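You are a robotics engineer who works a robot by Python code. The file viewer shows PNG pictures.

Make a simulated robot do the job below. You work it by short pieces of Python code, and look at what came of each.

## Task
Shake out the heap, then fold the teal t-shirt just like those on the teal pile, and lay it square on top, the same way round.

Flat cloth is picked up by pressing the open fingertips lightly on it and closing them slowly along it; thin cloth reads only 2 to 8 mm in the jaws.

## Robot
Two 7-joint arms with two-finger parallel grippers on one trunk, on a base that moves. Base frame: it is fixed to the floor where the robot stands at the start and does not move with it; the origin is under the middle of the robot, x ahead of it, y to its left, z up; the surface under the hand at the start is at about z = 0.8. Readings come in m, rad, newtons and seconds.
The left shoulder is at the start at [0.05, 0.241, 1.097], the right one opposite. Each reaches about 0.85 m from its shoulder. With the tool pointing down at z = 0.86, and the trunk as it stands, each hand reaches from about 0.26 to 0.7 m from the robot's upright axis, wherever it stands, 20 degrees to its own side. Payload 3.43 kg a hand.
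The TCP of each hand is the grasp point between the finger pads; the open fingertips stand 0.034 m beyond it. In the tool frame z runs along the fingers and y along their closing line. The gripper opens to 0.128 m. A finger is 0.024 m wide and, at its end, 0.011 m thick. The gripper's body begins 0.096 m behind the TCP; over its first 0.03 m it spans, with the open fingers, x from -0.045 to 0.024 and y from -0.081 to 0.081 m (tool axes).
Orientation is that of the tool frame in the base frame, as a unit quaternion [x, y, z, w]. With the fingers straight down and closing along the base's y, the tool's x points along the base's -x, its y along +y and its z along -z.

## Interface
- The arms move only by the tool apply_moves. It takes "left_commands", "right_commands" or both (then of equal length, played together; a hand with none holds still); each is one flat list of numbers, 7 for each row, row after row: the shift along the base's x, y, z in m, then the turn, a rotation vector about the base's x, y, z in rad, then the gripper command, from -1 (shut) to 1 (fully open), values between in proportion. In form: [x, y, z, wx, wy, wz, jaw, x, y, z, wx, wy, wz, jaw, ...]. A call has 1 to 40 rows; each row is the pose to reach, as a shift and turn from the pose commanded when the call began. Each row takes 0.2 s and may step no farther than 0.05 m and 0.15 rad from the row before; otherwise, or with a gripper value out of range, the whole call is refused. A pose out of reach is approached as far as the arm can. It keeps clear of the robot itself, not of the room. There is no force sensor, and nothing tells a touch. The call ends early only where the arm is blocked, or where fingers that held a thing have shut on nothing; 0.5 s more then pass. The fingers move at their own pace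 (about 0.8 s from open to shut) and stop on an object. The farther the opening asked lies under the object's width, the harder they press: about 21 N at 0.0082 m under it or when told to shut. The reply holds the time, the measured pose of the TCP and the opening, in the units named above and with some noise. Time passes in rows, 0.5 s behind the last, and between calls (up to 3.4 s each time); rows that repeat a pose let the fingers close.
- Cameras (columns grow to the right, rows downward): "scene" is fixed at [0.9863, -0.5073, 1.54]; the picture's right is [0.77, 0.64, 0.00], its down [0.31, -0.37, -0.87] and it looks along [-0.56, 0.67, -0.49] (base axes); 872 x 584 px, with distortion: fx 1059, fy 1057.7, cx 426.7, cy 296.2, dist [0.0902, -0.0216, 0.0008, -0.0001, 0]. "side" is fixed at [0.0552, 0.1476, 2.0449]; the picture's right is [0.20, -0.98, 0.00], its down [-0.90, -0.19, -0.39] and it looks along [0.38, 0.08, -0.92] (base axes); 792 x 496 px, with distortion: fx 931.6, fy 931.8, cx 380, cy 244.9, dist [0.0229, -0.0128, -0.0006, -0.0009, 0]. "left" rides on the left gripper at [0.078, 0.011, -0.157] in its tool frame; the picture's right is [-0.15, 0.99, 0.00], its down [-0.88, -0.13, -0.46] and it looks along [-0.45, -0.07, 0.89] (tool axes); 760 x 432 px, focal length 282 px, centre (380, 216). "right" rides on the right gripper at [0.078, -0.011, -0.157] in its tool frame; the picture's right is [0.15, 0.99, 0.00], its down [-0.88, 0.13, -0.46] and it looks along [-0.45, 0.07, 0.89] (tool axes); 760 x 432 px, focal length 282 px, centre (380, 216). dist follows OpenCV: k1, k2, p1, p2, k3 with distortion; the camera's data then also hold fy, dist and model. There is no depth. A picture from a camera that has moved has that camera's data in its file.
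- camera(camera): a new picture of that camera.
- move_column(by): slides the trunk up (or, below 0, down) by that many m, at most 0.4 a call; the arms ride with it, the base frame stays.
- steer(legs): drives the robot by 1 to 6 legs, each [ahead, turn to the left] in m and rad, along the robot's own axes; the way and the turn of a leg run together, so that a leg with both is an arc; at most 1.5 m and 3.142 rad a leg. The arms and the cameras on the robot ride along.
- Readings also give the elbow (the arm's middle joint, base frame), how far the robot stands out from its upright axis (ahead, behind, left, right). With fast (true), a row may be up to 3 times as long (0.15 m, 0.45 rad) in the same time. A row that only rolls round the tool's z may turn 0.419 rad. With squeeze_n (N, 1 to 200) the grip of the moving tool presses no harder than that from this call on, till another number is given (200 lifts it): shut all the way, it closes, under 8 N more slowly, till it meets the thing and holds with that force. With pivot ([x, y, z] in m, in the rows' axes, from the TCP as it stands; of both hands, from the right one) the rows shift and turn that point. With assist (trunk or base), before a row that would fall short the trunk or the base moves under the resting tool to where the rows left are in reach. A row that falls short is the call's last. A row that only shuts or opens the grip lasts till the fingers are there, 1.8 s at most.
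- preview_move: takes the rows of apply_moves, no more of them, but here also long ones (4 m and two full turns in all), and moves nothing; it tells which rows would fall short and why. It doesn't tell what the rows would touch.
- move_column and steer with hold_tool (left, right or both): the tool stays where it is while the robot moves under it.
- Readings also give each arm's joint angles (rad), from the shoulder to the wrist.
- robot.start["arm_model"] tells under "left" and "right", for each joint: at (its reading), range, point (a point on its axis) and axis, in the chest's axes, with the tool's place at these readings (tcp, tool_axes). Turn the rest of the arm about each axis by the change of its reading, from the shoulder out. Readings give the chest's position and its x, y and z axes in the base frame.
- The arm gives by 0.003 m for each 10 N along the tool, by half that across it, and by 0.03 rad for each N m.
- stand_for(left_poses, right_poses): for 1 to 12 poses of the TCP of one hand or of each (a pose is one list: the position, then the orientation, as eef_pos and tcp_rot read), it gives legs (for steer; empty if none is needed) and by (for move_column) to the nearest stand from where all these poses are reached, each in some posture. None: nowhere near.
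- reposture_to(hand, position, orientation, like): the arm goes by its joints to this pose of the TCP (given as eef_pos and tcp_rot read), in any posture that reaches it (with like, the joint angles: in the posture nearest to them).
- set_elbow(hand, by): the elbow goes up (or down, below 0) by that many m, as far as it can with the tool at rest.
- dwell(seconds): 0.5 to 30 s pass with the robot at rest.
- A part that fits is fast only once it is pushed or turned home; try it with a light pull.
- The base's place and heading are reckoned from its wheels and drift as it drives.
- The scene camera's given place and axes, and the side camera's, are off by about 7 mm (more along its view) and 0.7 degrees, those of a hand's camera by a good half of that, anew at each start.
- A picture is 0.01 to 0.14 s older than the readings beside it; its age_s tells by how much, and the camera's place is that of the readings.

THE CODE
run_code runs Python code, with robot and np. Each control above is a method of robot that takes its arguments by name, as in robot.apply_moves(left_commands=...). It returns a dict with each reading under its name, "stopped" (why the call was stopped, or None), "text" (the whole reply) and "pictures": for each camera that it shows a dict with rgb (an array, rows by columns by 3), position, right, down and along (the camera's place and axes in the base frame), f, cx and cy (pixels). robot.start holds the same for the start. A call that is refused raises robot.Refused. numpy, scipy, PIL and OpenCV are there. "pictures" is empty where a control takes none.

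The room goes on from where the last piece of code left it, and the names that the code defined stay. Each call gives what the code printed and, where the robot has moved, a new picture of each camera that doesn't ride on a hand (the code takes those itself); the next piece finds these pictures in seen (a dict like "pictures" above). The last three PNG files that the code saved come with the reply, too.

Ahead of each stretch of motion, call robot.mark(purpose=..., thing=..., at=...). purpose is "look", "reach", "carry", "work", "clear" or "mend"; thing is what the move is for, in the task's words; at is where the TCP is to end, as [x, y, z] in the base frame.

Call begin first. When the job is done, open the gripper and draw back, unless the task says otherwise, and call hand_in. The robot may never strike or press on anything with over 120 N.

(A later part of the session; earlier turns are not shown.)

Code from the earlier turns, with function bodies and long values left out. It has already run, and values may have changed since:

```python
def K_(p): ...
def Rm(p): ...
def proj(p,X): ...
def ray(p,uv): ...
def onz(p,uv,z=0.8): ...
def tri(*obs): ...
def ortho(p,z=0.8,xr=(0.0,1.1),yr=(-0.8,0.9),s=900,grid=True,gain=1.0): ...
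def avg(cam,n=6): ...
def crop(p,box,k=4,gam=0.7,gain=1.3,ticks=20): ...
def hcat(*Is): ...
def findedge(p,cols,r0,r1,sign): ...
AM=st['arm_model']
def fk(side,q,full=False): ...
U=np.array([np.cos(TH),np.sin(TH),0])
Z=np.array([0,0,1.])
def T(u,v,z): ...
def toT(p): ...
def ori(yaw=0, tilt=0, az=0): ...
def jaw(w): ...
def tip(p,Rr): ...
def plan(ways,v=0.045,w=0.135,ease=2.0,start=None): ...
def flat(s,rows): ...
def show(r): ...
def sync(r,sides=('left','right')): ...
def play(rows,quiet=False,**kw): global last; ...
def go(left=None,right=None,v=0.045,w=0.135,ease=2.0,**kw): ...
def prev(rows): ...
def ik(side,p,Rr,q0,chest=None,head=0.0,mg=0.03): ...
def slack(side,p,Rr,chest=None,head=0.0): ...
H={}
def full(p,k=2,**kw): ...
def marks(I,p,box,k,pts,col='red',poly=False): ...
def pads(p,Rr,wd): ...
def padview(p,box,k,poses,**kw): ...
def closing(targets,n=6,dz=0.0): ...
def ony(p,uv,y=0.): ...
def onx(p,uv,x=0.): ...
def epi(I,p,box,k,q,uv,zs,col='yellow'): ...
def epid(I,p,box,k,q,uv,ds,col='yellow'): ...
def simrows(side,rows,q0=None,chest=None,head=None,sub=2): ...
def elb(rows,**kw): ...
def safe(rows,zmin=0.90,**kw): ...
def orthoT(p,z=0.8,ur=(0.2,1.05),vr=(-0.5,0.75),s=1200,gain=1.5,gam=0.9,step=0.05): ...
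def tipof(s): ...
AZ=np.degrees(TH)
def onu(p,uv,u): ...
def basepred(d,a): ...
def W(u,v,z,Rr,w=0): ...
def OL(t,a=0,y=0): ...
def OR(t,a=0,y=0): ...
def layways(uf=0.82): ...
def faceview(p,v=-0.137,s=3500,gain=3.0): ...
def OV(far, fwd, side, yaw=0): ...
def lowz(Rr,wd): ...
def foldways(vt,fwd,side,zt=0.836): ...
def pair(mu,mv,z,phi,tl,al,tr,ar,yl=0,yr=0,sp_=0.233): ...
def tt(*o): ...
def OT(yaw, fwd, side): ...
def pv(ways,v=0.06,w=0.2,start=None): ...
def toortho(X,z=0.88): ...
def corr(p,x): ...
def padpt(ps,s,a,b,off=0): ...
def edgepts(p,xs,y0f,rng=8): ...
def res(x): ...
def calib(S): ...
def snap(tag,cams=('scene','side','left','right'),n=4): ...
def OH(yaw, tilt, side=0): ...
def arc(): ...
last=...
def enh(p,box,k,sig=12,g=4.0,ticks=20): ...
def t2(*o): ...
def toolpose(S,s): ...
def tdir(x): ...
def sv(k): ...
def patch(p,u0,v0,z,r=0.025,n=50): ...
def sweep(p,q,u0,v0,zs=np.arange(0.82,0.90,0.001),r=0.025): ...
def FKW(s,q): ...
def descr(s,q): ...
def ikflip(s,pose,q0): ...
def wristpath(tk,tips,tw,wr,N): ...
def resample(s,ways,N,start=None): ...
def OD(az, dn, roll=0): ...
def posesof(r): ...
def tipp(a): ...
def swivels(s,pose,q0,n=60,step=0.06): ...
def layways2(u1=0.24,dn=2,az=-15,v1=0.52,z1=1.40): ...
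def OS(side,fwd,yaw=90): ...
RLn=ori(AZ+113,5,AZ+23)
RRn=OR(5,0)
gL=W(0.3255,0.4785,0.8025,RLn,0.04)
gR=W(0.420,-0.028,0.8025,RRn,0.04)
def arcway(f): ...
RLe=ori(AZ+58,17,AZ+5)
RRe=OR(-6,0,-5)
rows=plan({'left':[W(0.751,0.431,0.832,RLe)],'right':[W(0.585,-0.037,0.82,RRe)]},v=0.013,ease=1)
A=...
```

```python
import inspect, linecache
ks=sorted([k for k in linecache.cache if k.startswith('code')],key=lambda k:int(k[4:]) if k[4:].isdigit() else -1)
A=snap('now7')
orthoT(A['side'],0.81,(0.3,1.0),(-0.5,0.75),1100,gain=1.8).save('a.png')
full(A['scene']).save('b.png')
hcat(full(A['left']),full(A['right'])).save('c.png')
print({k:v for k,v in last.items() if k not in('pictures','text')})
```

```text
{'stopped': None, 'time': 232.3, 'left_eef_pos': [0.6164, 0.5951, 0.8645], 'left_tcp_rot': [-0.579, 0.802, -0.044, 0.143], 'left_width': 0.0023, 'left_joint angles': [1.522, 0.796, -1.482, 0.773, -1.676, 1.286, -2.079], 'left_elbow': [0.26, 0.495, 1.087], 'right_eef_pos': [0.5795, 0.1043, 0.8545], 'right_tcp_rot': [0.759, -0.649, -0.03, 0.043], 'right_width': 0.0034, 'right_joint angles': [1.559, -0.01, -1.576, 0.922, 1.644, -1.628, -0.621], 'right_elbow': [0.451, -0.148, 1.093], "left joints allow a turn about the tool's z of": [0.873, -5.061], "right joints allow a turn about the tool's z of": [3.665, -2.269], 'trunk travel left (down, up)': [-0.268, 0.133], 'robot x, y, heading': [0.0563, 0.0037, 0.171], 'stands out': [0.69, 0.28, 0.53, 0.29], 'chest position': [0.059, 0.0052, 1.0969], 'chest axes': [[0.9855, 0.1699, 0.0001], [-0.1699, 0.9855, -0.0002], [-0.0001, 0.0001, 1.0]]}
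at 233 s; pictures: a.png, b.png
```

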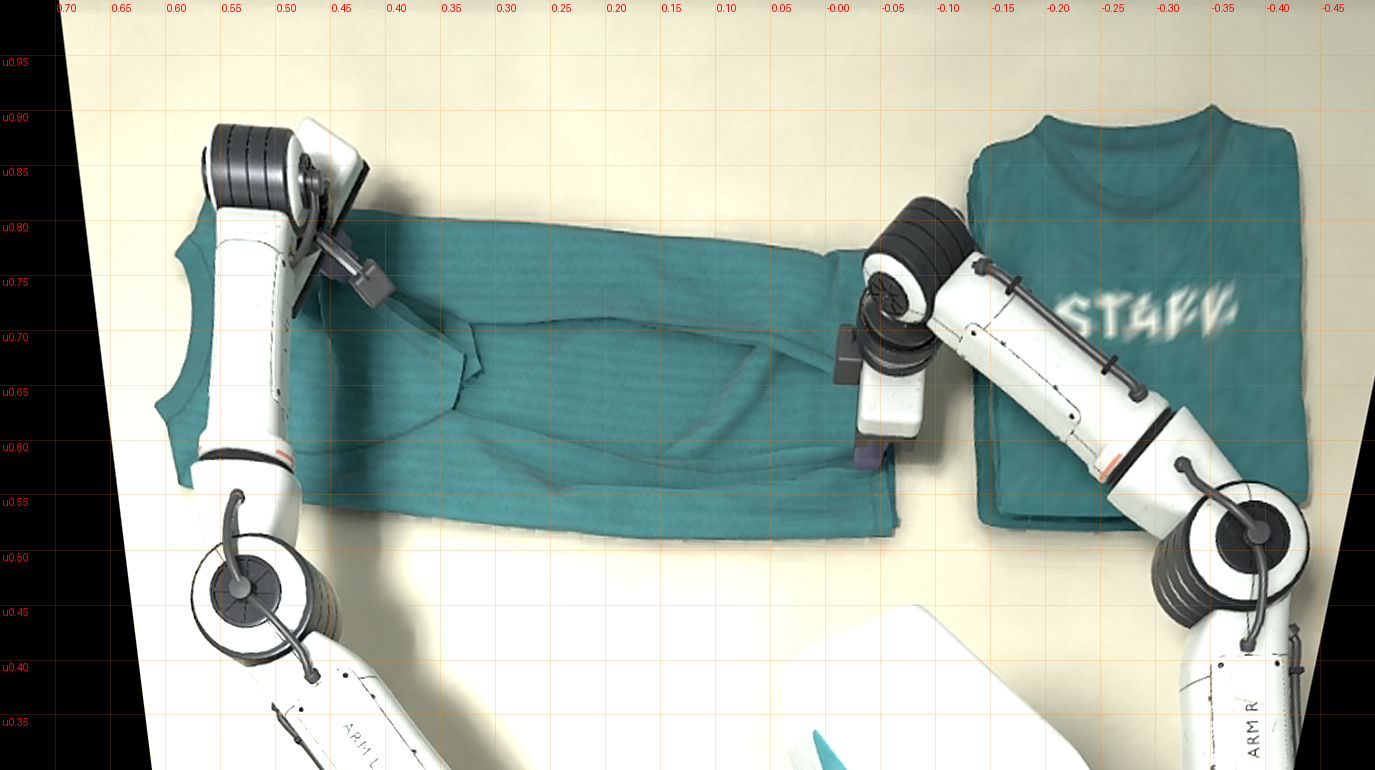

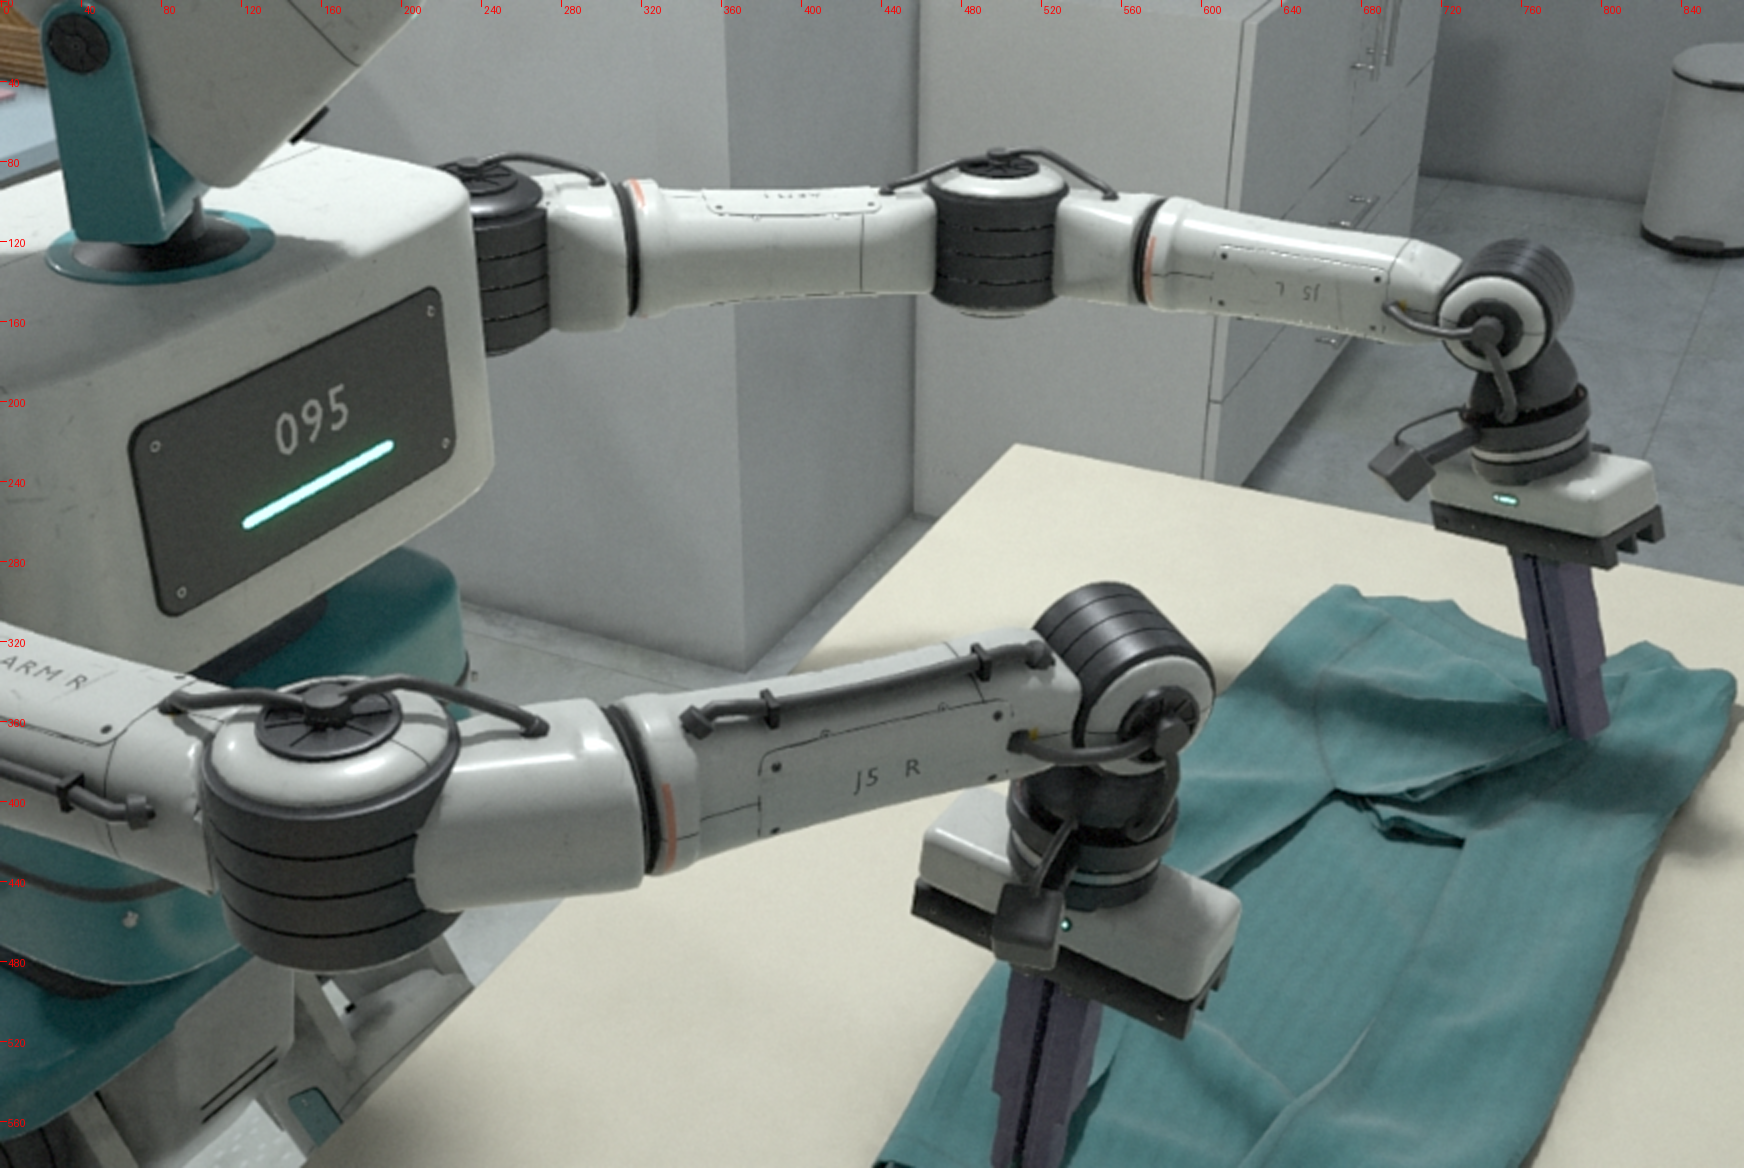

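```python
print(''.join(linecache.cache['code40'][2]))
full(A['left'],2,gain=1.5).save('a.png'); full(A['right'],2,gain=1.5).save('b.png')
B=H['pre6']; orthoT(B['side'],0.815,(0.35,0.95),(-0.45,0.55),1400,gain=1.7).save('c.png')
```

```text
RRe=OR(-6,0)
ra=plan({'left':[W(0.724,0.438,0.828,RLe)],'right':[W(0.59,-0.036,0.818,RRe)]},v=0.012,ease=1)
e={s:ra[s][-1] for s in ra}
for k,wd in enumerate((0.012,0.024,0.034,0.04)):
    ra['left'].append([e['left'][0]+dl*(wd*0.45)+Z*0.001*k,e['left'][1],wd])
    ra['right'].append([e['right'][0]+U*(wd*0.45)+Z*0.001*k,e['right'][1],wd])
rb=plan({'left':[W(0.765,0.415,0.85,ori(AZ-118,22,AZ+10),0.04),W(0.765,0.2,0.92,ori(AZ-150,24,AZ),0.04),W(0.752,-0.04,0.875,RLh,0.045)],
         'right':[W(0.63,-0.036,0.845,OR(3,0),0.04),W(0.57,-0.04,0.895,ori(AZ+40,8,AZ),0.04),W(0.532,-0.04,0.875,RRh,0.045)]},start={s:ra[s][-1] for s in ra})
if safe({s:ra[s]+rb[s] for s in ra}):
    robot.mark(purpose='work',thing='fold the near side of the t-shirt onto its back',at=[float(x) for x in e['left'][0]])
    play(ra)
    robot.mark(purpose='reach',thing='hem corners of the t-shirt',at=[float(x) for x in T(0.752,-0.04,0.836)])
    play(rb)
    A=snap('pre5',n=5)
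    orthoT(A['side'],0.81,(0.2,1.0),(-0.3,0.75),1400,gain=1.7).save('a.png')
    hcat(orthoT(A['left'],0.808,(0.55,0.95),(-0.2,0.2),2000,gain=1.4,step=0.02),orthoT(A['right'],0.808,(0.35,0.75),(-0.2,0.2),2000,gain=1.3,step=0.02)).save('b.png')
at 233 s; pictures: a.png, b.png, c.png
```

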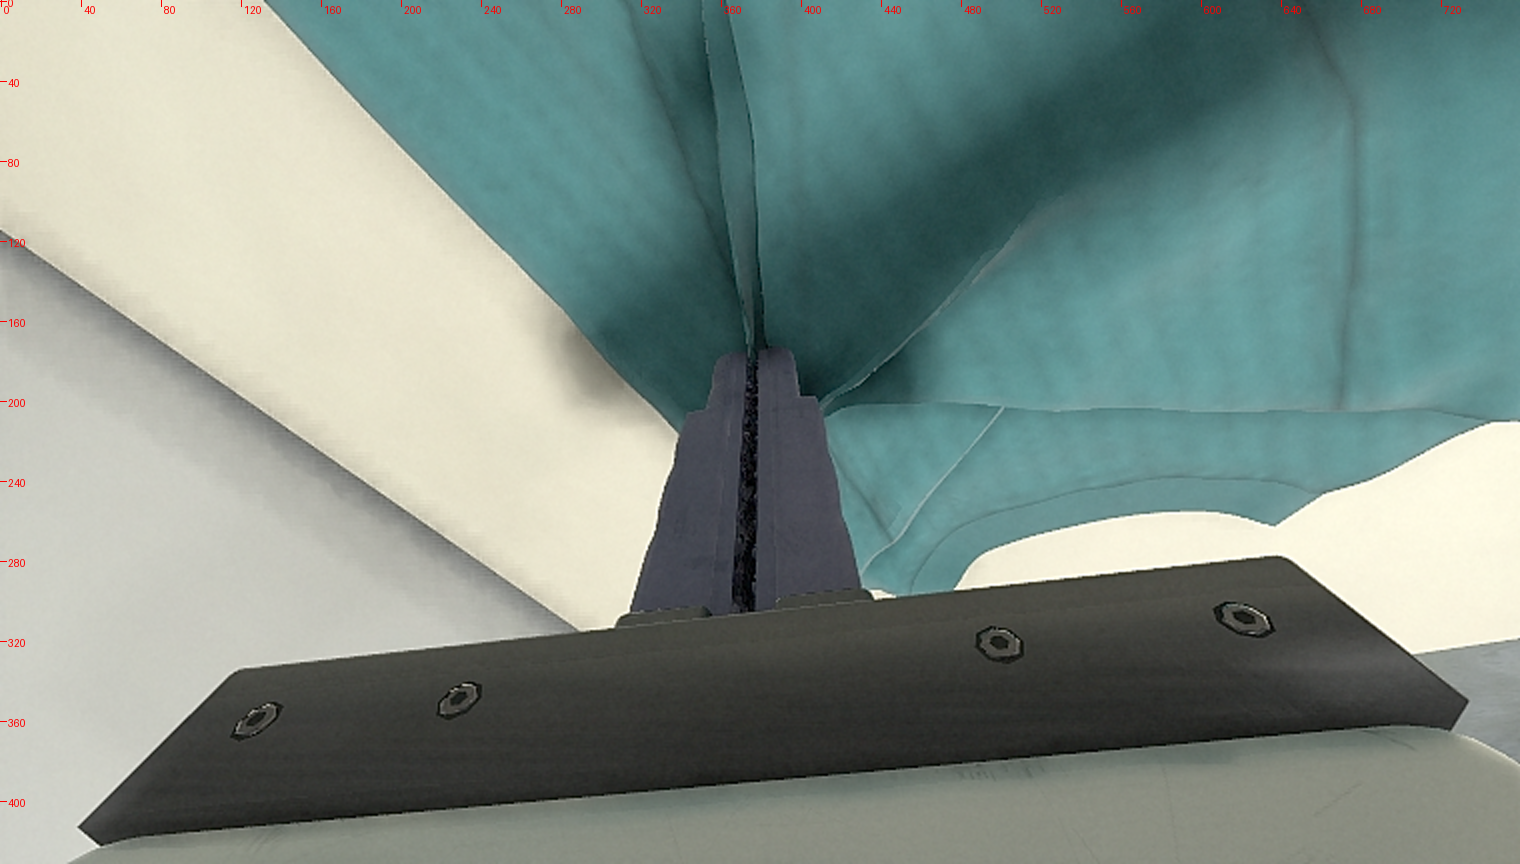

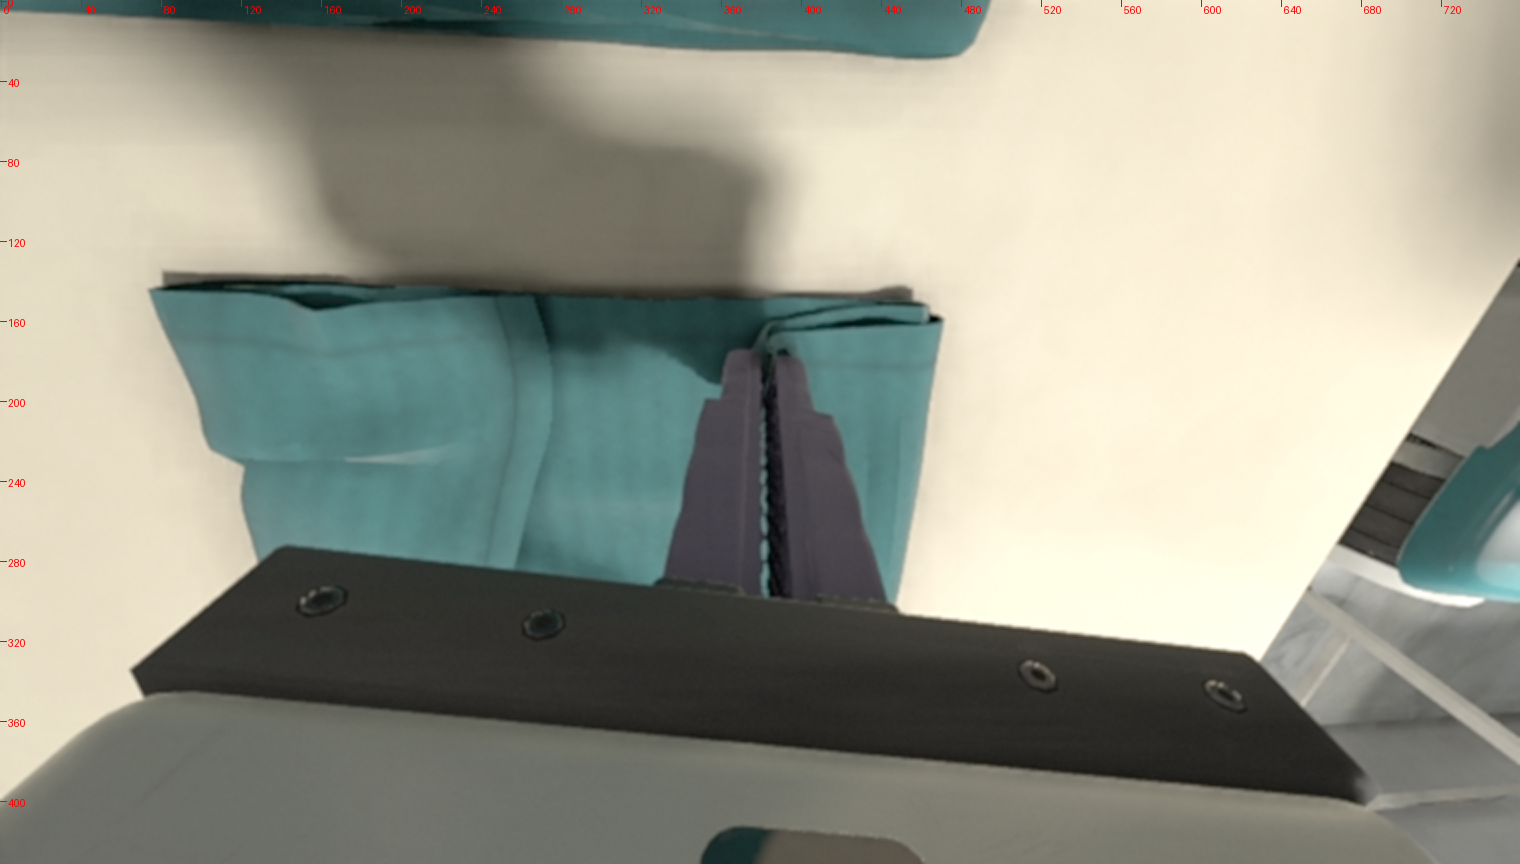

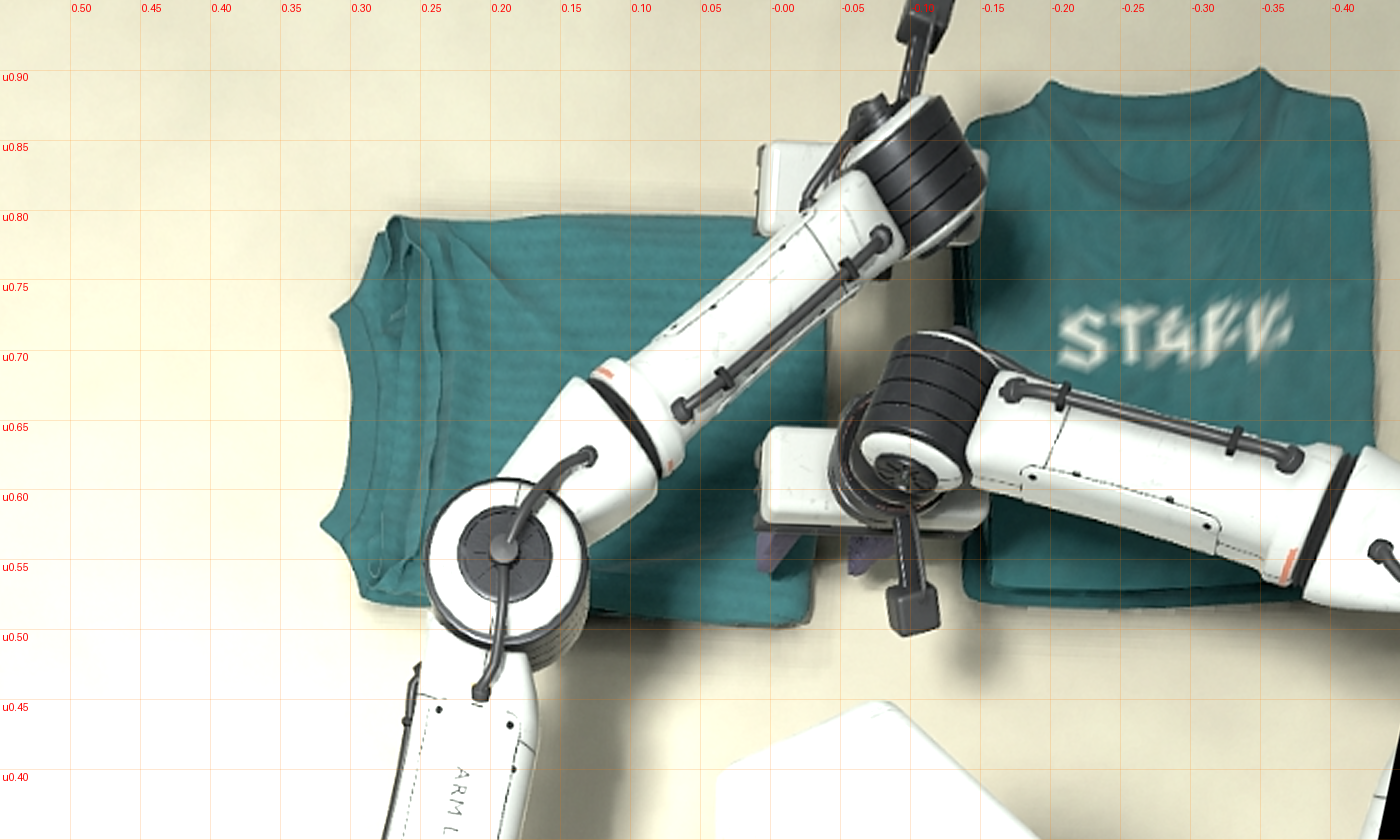

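```python
print([toT(onz(A['right'],uv,z)).tolist() for uv,z in [((74,145),0.815),((82,141),0.803),((471,160),0.815),((458,148),0.803),((270,148),0.804)]])
dl=T(np.cos(np.radians(-32)),np.sin(np.radians(-32)),0)
ra=plan({'left':[W(0.753,0.430,0.829,RLe)],'right':[W(0.587,-0.037,0.818,RRe)]},v=0.012,ease=1)
e={s:ra[s][-1] for s in ra}
ra={'left':[],'right':[]}
for k,wd in enumerate((0.012,0.024,0.034,0.04)):
    ra['left'].append([e['left'][0]+dl*(wd*0.45)+Z*0.001*k,e['left'][1],wd])
    ra['right'].append([e['right'][0]+U*(wd*0.45)+Z*0.001*k,e['right'][1],wd])
RLh=OT(180,27,5); RRh=OV(0,6,5)
rb=plan({'left':[W(0.785,0.408,0.855,OT(64,20,2),0.04),W(0.775,0.2,0.92,OT(120,24,0),0.04),W(0.748,-0.045,0.875,RLh,0.043)],
         'right':[W(0.627,-0.038,0.845,OR(3,0,-7),0.04),W(0.57,-0.043,0.895,ori(AZ+40,8,AZ),0.04),W(0.535,-0.048,0.875,RRh,0.043)]},start={s:ra[s][-1] for s in ra})
print(safe({s:ra[s]+rb[s] for s in ra}))
```

```text
[[0.7721, -0.0621, 0.815], [0.7768, -0.0617, 0.803], [0.5194, -0.0607, 0.815], [0.5258, -0.0662, 0.803], [0.6602, -0.0616, 0.804]]
left elbow zmin 1.086 wrist zmin 1.087 elbow end [0.378 0.259 1.101] err 0.0003 q [ 1.58 -0.08 -1.51  0.77 -2.04  1.4   0.93]
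right elbow zmin 1.092 wrist zmin 1.087 elbow end [ 0.458 -0.244  1.124] err 0.0003 q [ 1.66  0.3  -1.54  1.59  1.59 -1.51  1.23]
22 rows: every row is in reach
True
at 233 s; pictures: scene, side
```

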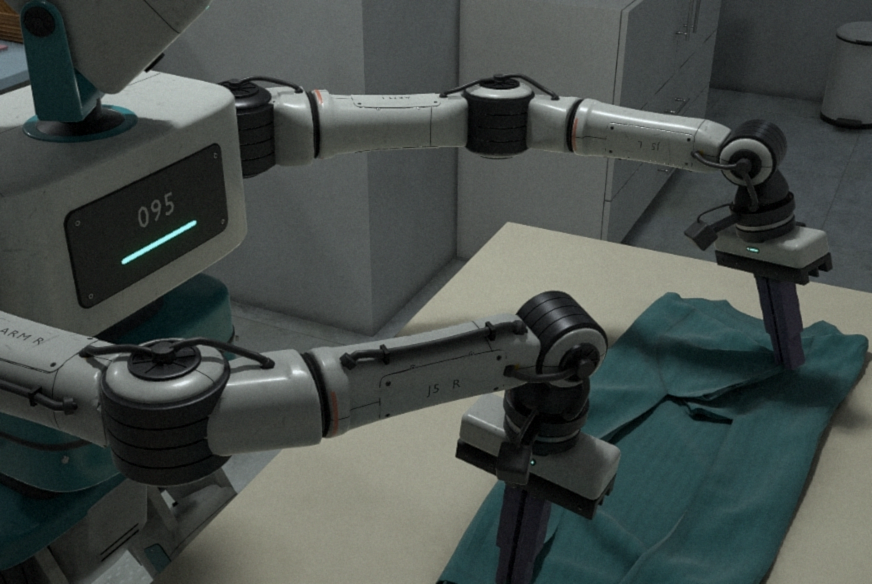

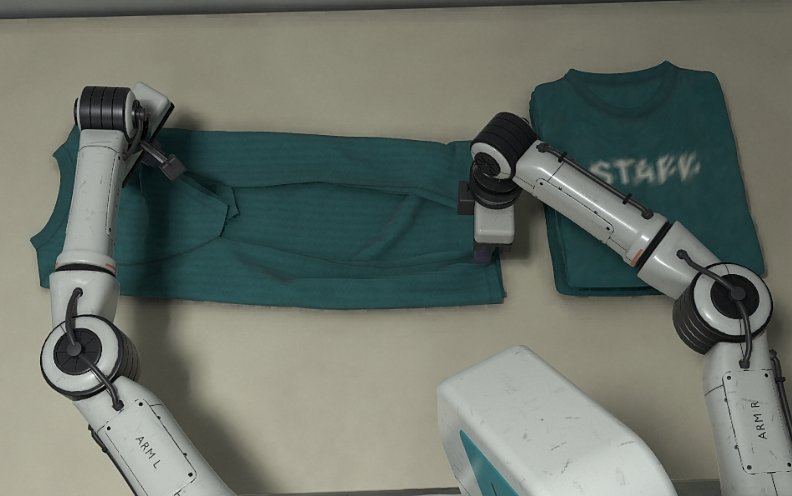

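```python
robot.mark(purpose='clear',thing='let go of the near side fold of the t-shirt',at=[float(x) for x in ra['left'][-1][0]])
play(ra)
robot.mark(purpose='reach',thing='hem corners of the t-shirt',at=[float(x) for x in rb['left'][-1][0]])
play(rb)
A=snap('pre12',n=5)
orthoT(A['side'],0.81,(0.35,0.95),(-0.25,0.7),1600,gain=1.7).save('a.png')
hcat(orthoT(A['left'],0.808,(0.55,0.95),(-0.2,0.2),2000,gain=1.4,step=0.02),orthoT(A['right'],0.808,(0.35,0.75),(-0.2,0.2),2000,gain=1.3,step=0.02)).save('b.png')
crop(A['scene'],(500,270,872,584),4,gain=2.6).save('c.png')
```

```text
t=233.6 stopped=None
 left: [0.6354, 0.5892, 0.8644] T[0.7578 0.4204 0.8644] err [-0.0008  0.0006 -0.0001] 0.004 w=0.0399 q=[1.527, 0.696, -1.478, 0.625, -1.669, 1.283, -2.131]
 right: [0.5991, 0.1087, 0.8559] T[ 0.6077 -0.0376  0.8559] err [-0.0007 -0.0007  0.0011] 0.004 w=0.0403 q=[1.559, -0.087, -1.571, 0.737, 1.637, -1.642, -0.728]
 chest [0.0591, 0.005, 1.0969] base [0.0563, 0.0037, 0.171]
t=237.7 stopped=None
 left: [0.7219, 0.1289, 0.9049] T[ 0.7318 -0.0473  0.9049] err [-0.0008  0.0002 -0.0003] 0.005 w=0.0429 q=[1.593, -0.08, -1.541, 0.775, -2.005, 1.395, 0.934]
 right: [0.5277, 0.0768, 0.9089] T[ 0.5308 -0.0515  0.9089] err [-0.0005 -0.0007  0.0002] 0.002 w=0.0433 q=[1.686, 0.304, -1.569, 1.595, 1.613, -1.485, 1.232]
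 chest [0.0591, 0.0051, 1.0959] base [0.0563, 0.0037, 0.171]
at 238 s; pictures: scene, side, a.png, b.png, c.png
```

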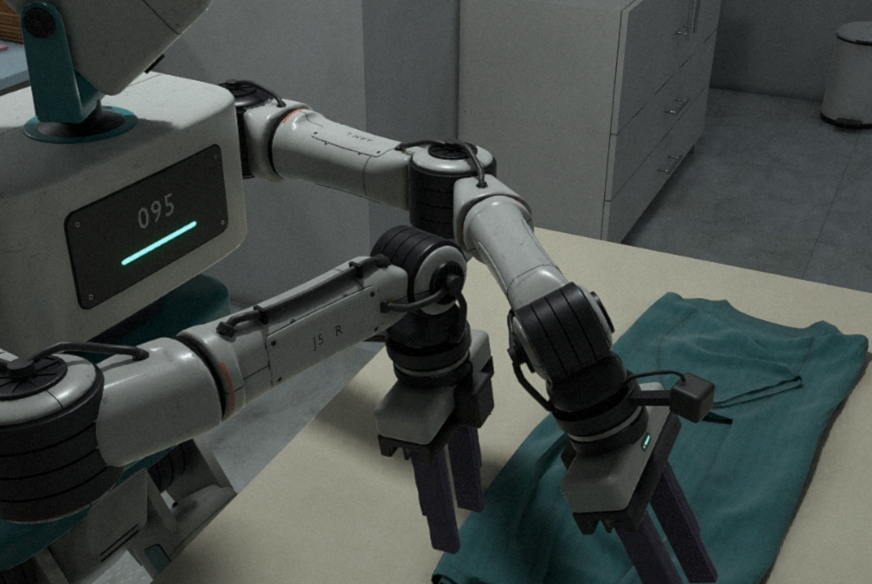

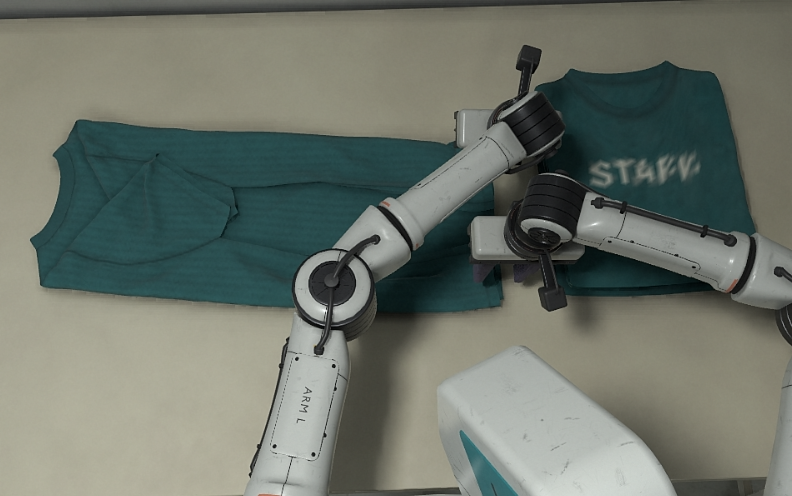

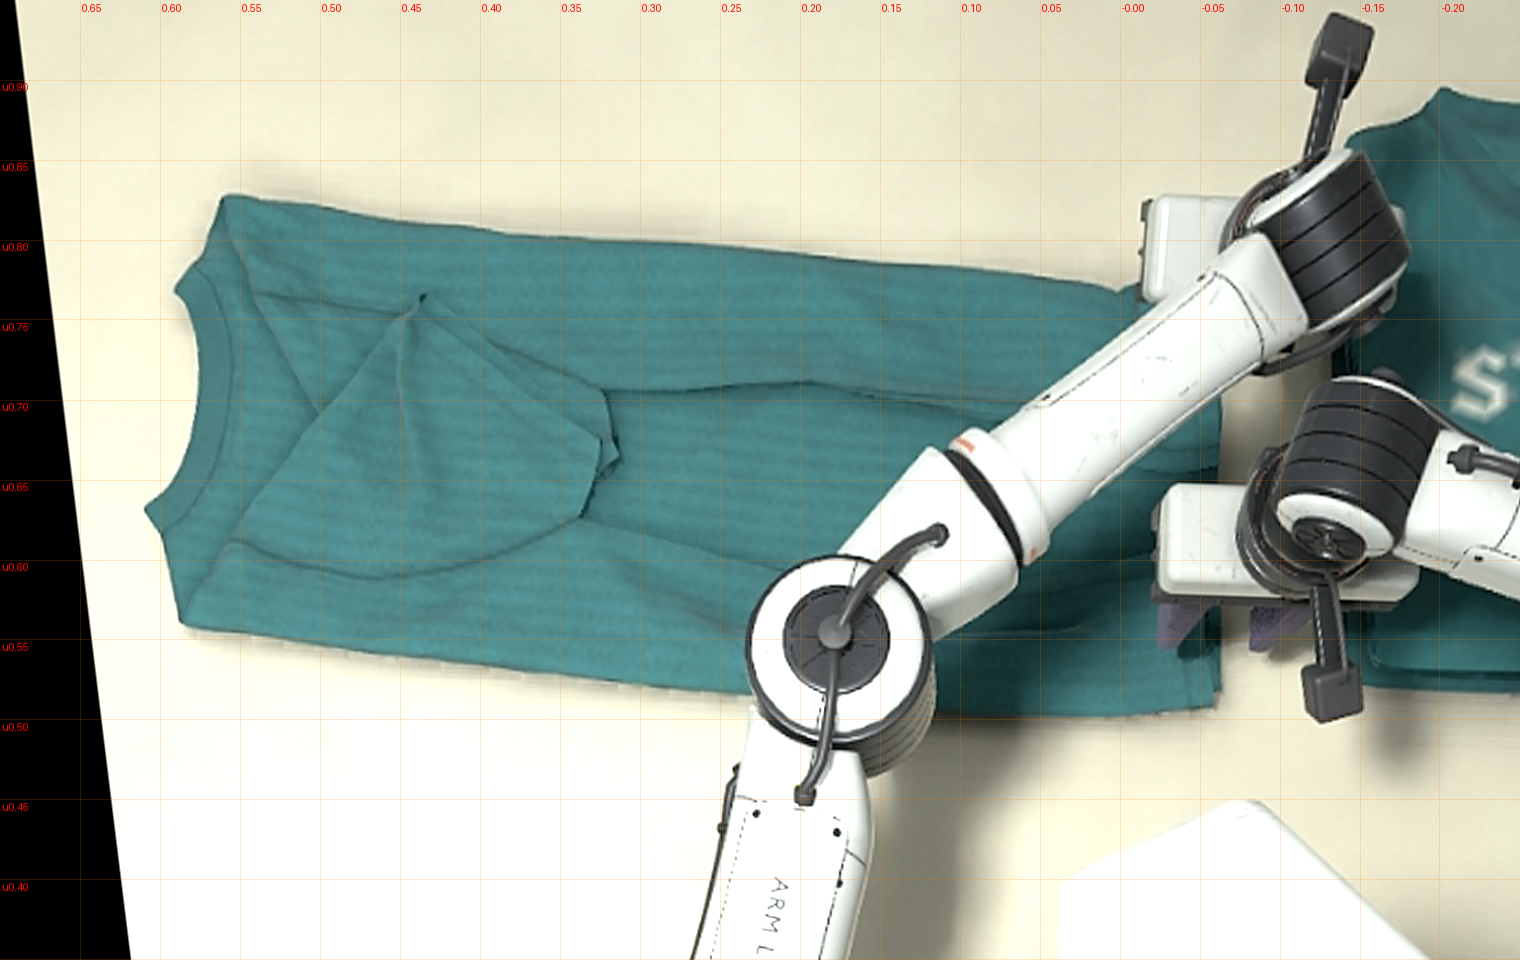

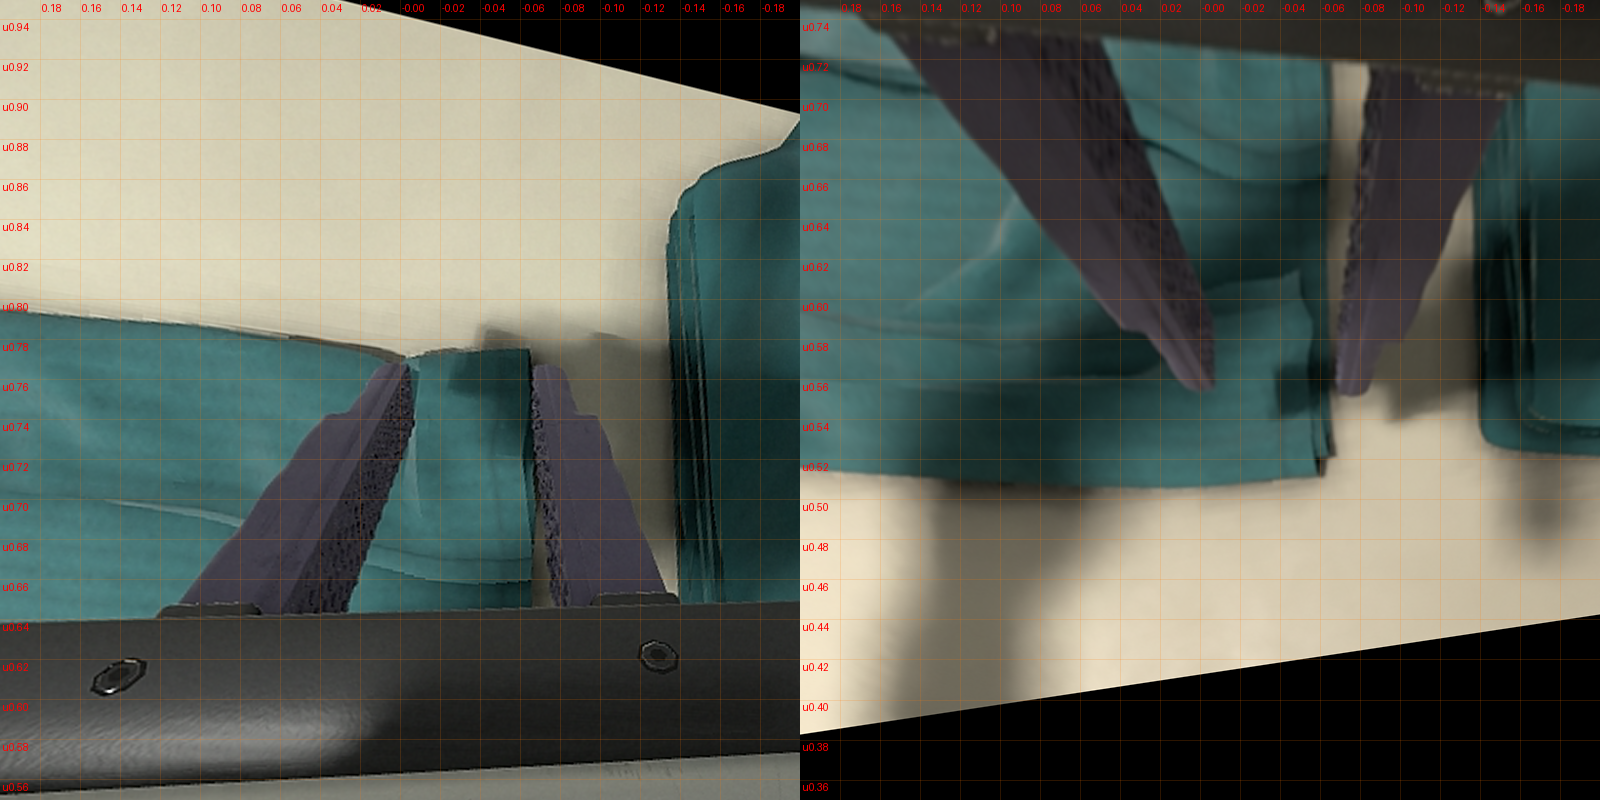

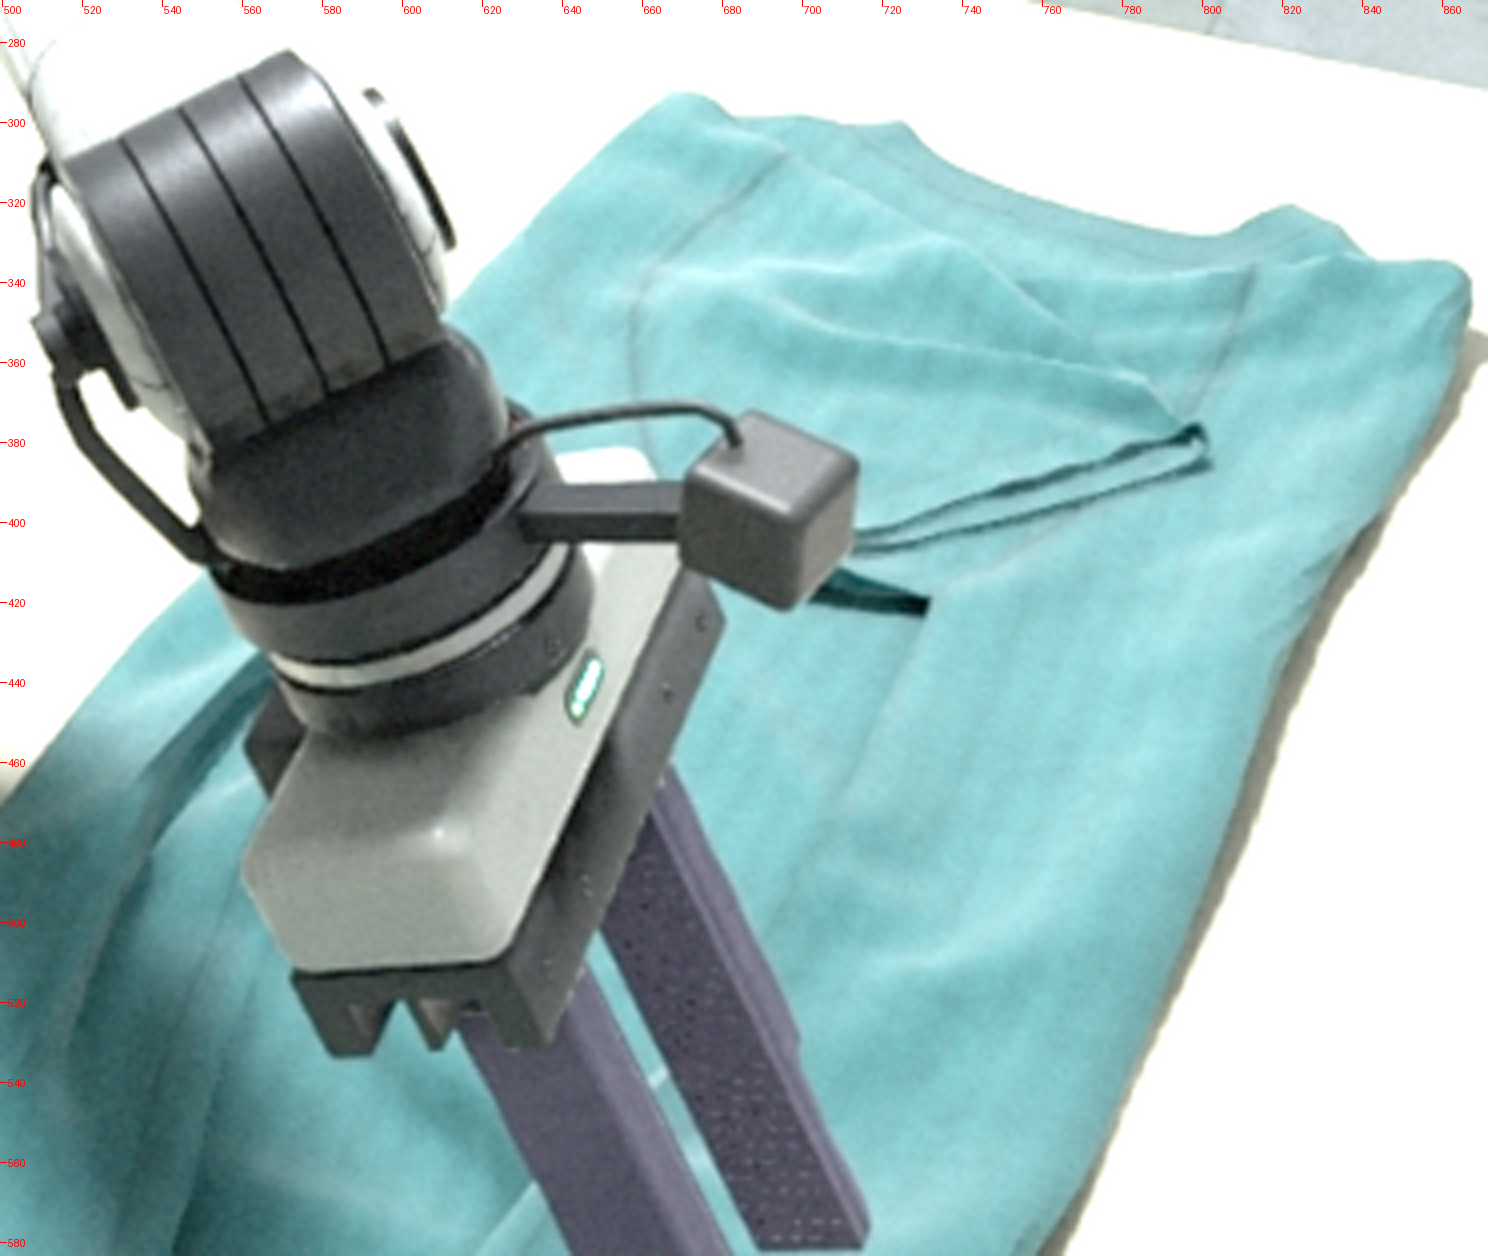

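```python
print([k for k in H if not k.endswith('_r')])
B=H['pre6']
hcat(crop(B['side'],(200,110,330,320),5,gain=2.2,gam=1),crop(B['scene'],(530,360,820,520),3,gain=3.0,gam=0.9)).save('a.png')
B=H['g5']; C=H['g6']
hcat(crop(B['left'],(280,110,470,280),4,gain=2.2,gam=0.8),crop(B['right'],(290,110,480,280),4,gain=2.0,gam=0.8)).save('b.png')
B=H['drag']
hcat(full(B['left'],1,gain=1.5),full(B['right'],1,gain=1.5)).save('c.png')
print(H['g5_r']['left_width'],H['g5_r']['right_width'],H['g6_r']['left_width'],H['g6_r']['right_width'])
print(AM['right']['range'],AM['left']['range'])
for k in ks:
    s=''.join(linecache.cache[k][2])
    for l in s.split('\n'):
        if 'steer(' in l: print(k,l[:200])
```

```text
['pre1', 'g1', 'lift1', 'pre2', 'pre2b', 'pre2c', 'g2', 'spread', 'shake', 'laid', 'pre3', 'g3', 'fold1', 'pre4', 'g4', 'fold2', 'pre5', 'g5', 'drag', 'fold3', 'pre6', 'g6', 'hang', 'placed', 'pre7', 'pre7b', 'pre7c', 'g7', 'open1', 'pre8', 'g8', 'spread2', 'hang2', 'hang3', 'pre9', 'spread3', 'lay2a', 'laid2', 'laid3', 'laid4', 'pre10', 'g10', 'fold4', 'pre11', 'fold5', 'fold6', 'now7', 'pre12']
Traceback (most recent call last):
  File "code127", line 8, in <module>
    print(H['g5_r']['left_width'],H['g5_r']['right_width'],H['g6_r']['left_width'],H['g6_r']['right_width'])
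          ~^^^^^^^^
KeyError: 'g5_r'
at 238 s; pictures: a.png, b.png, c.png
```

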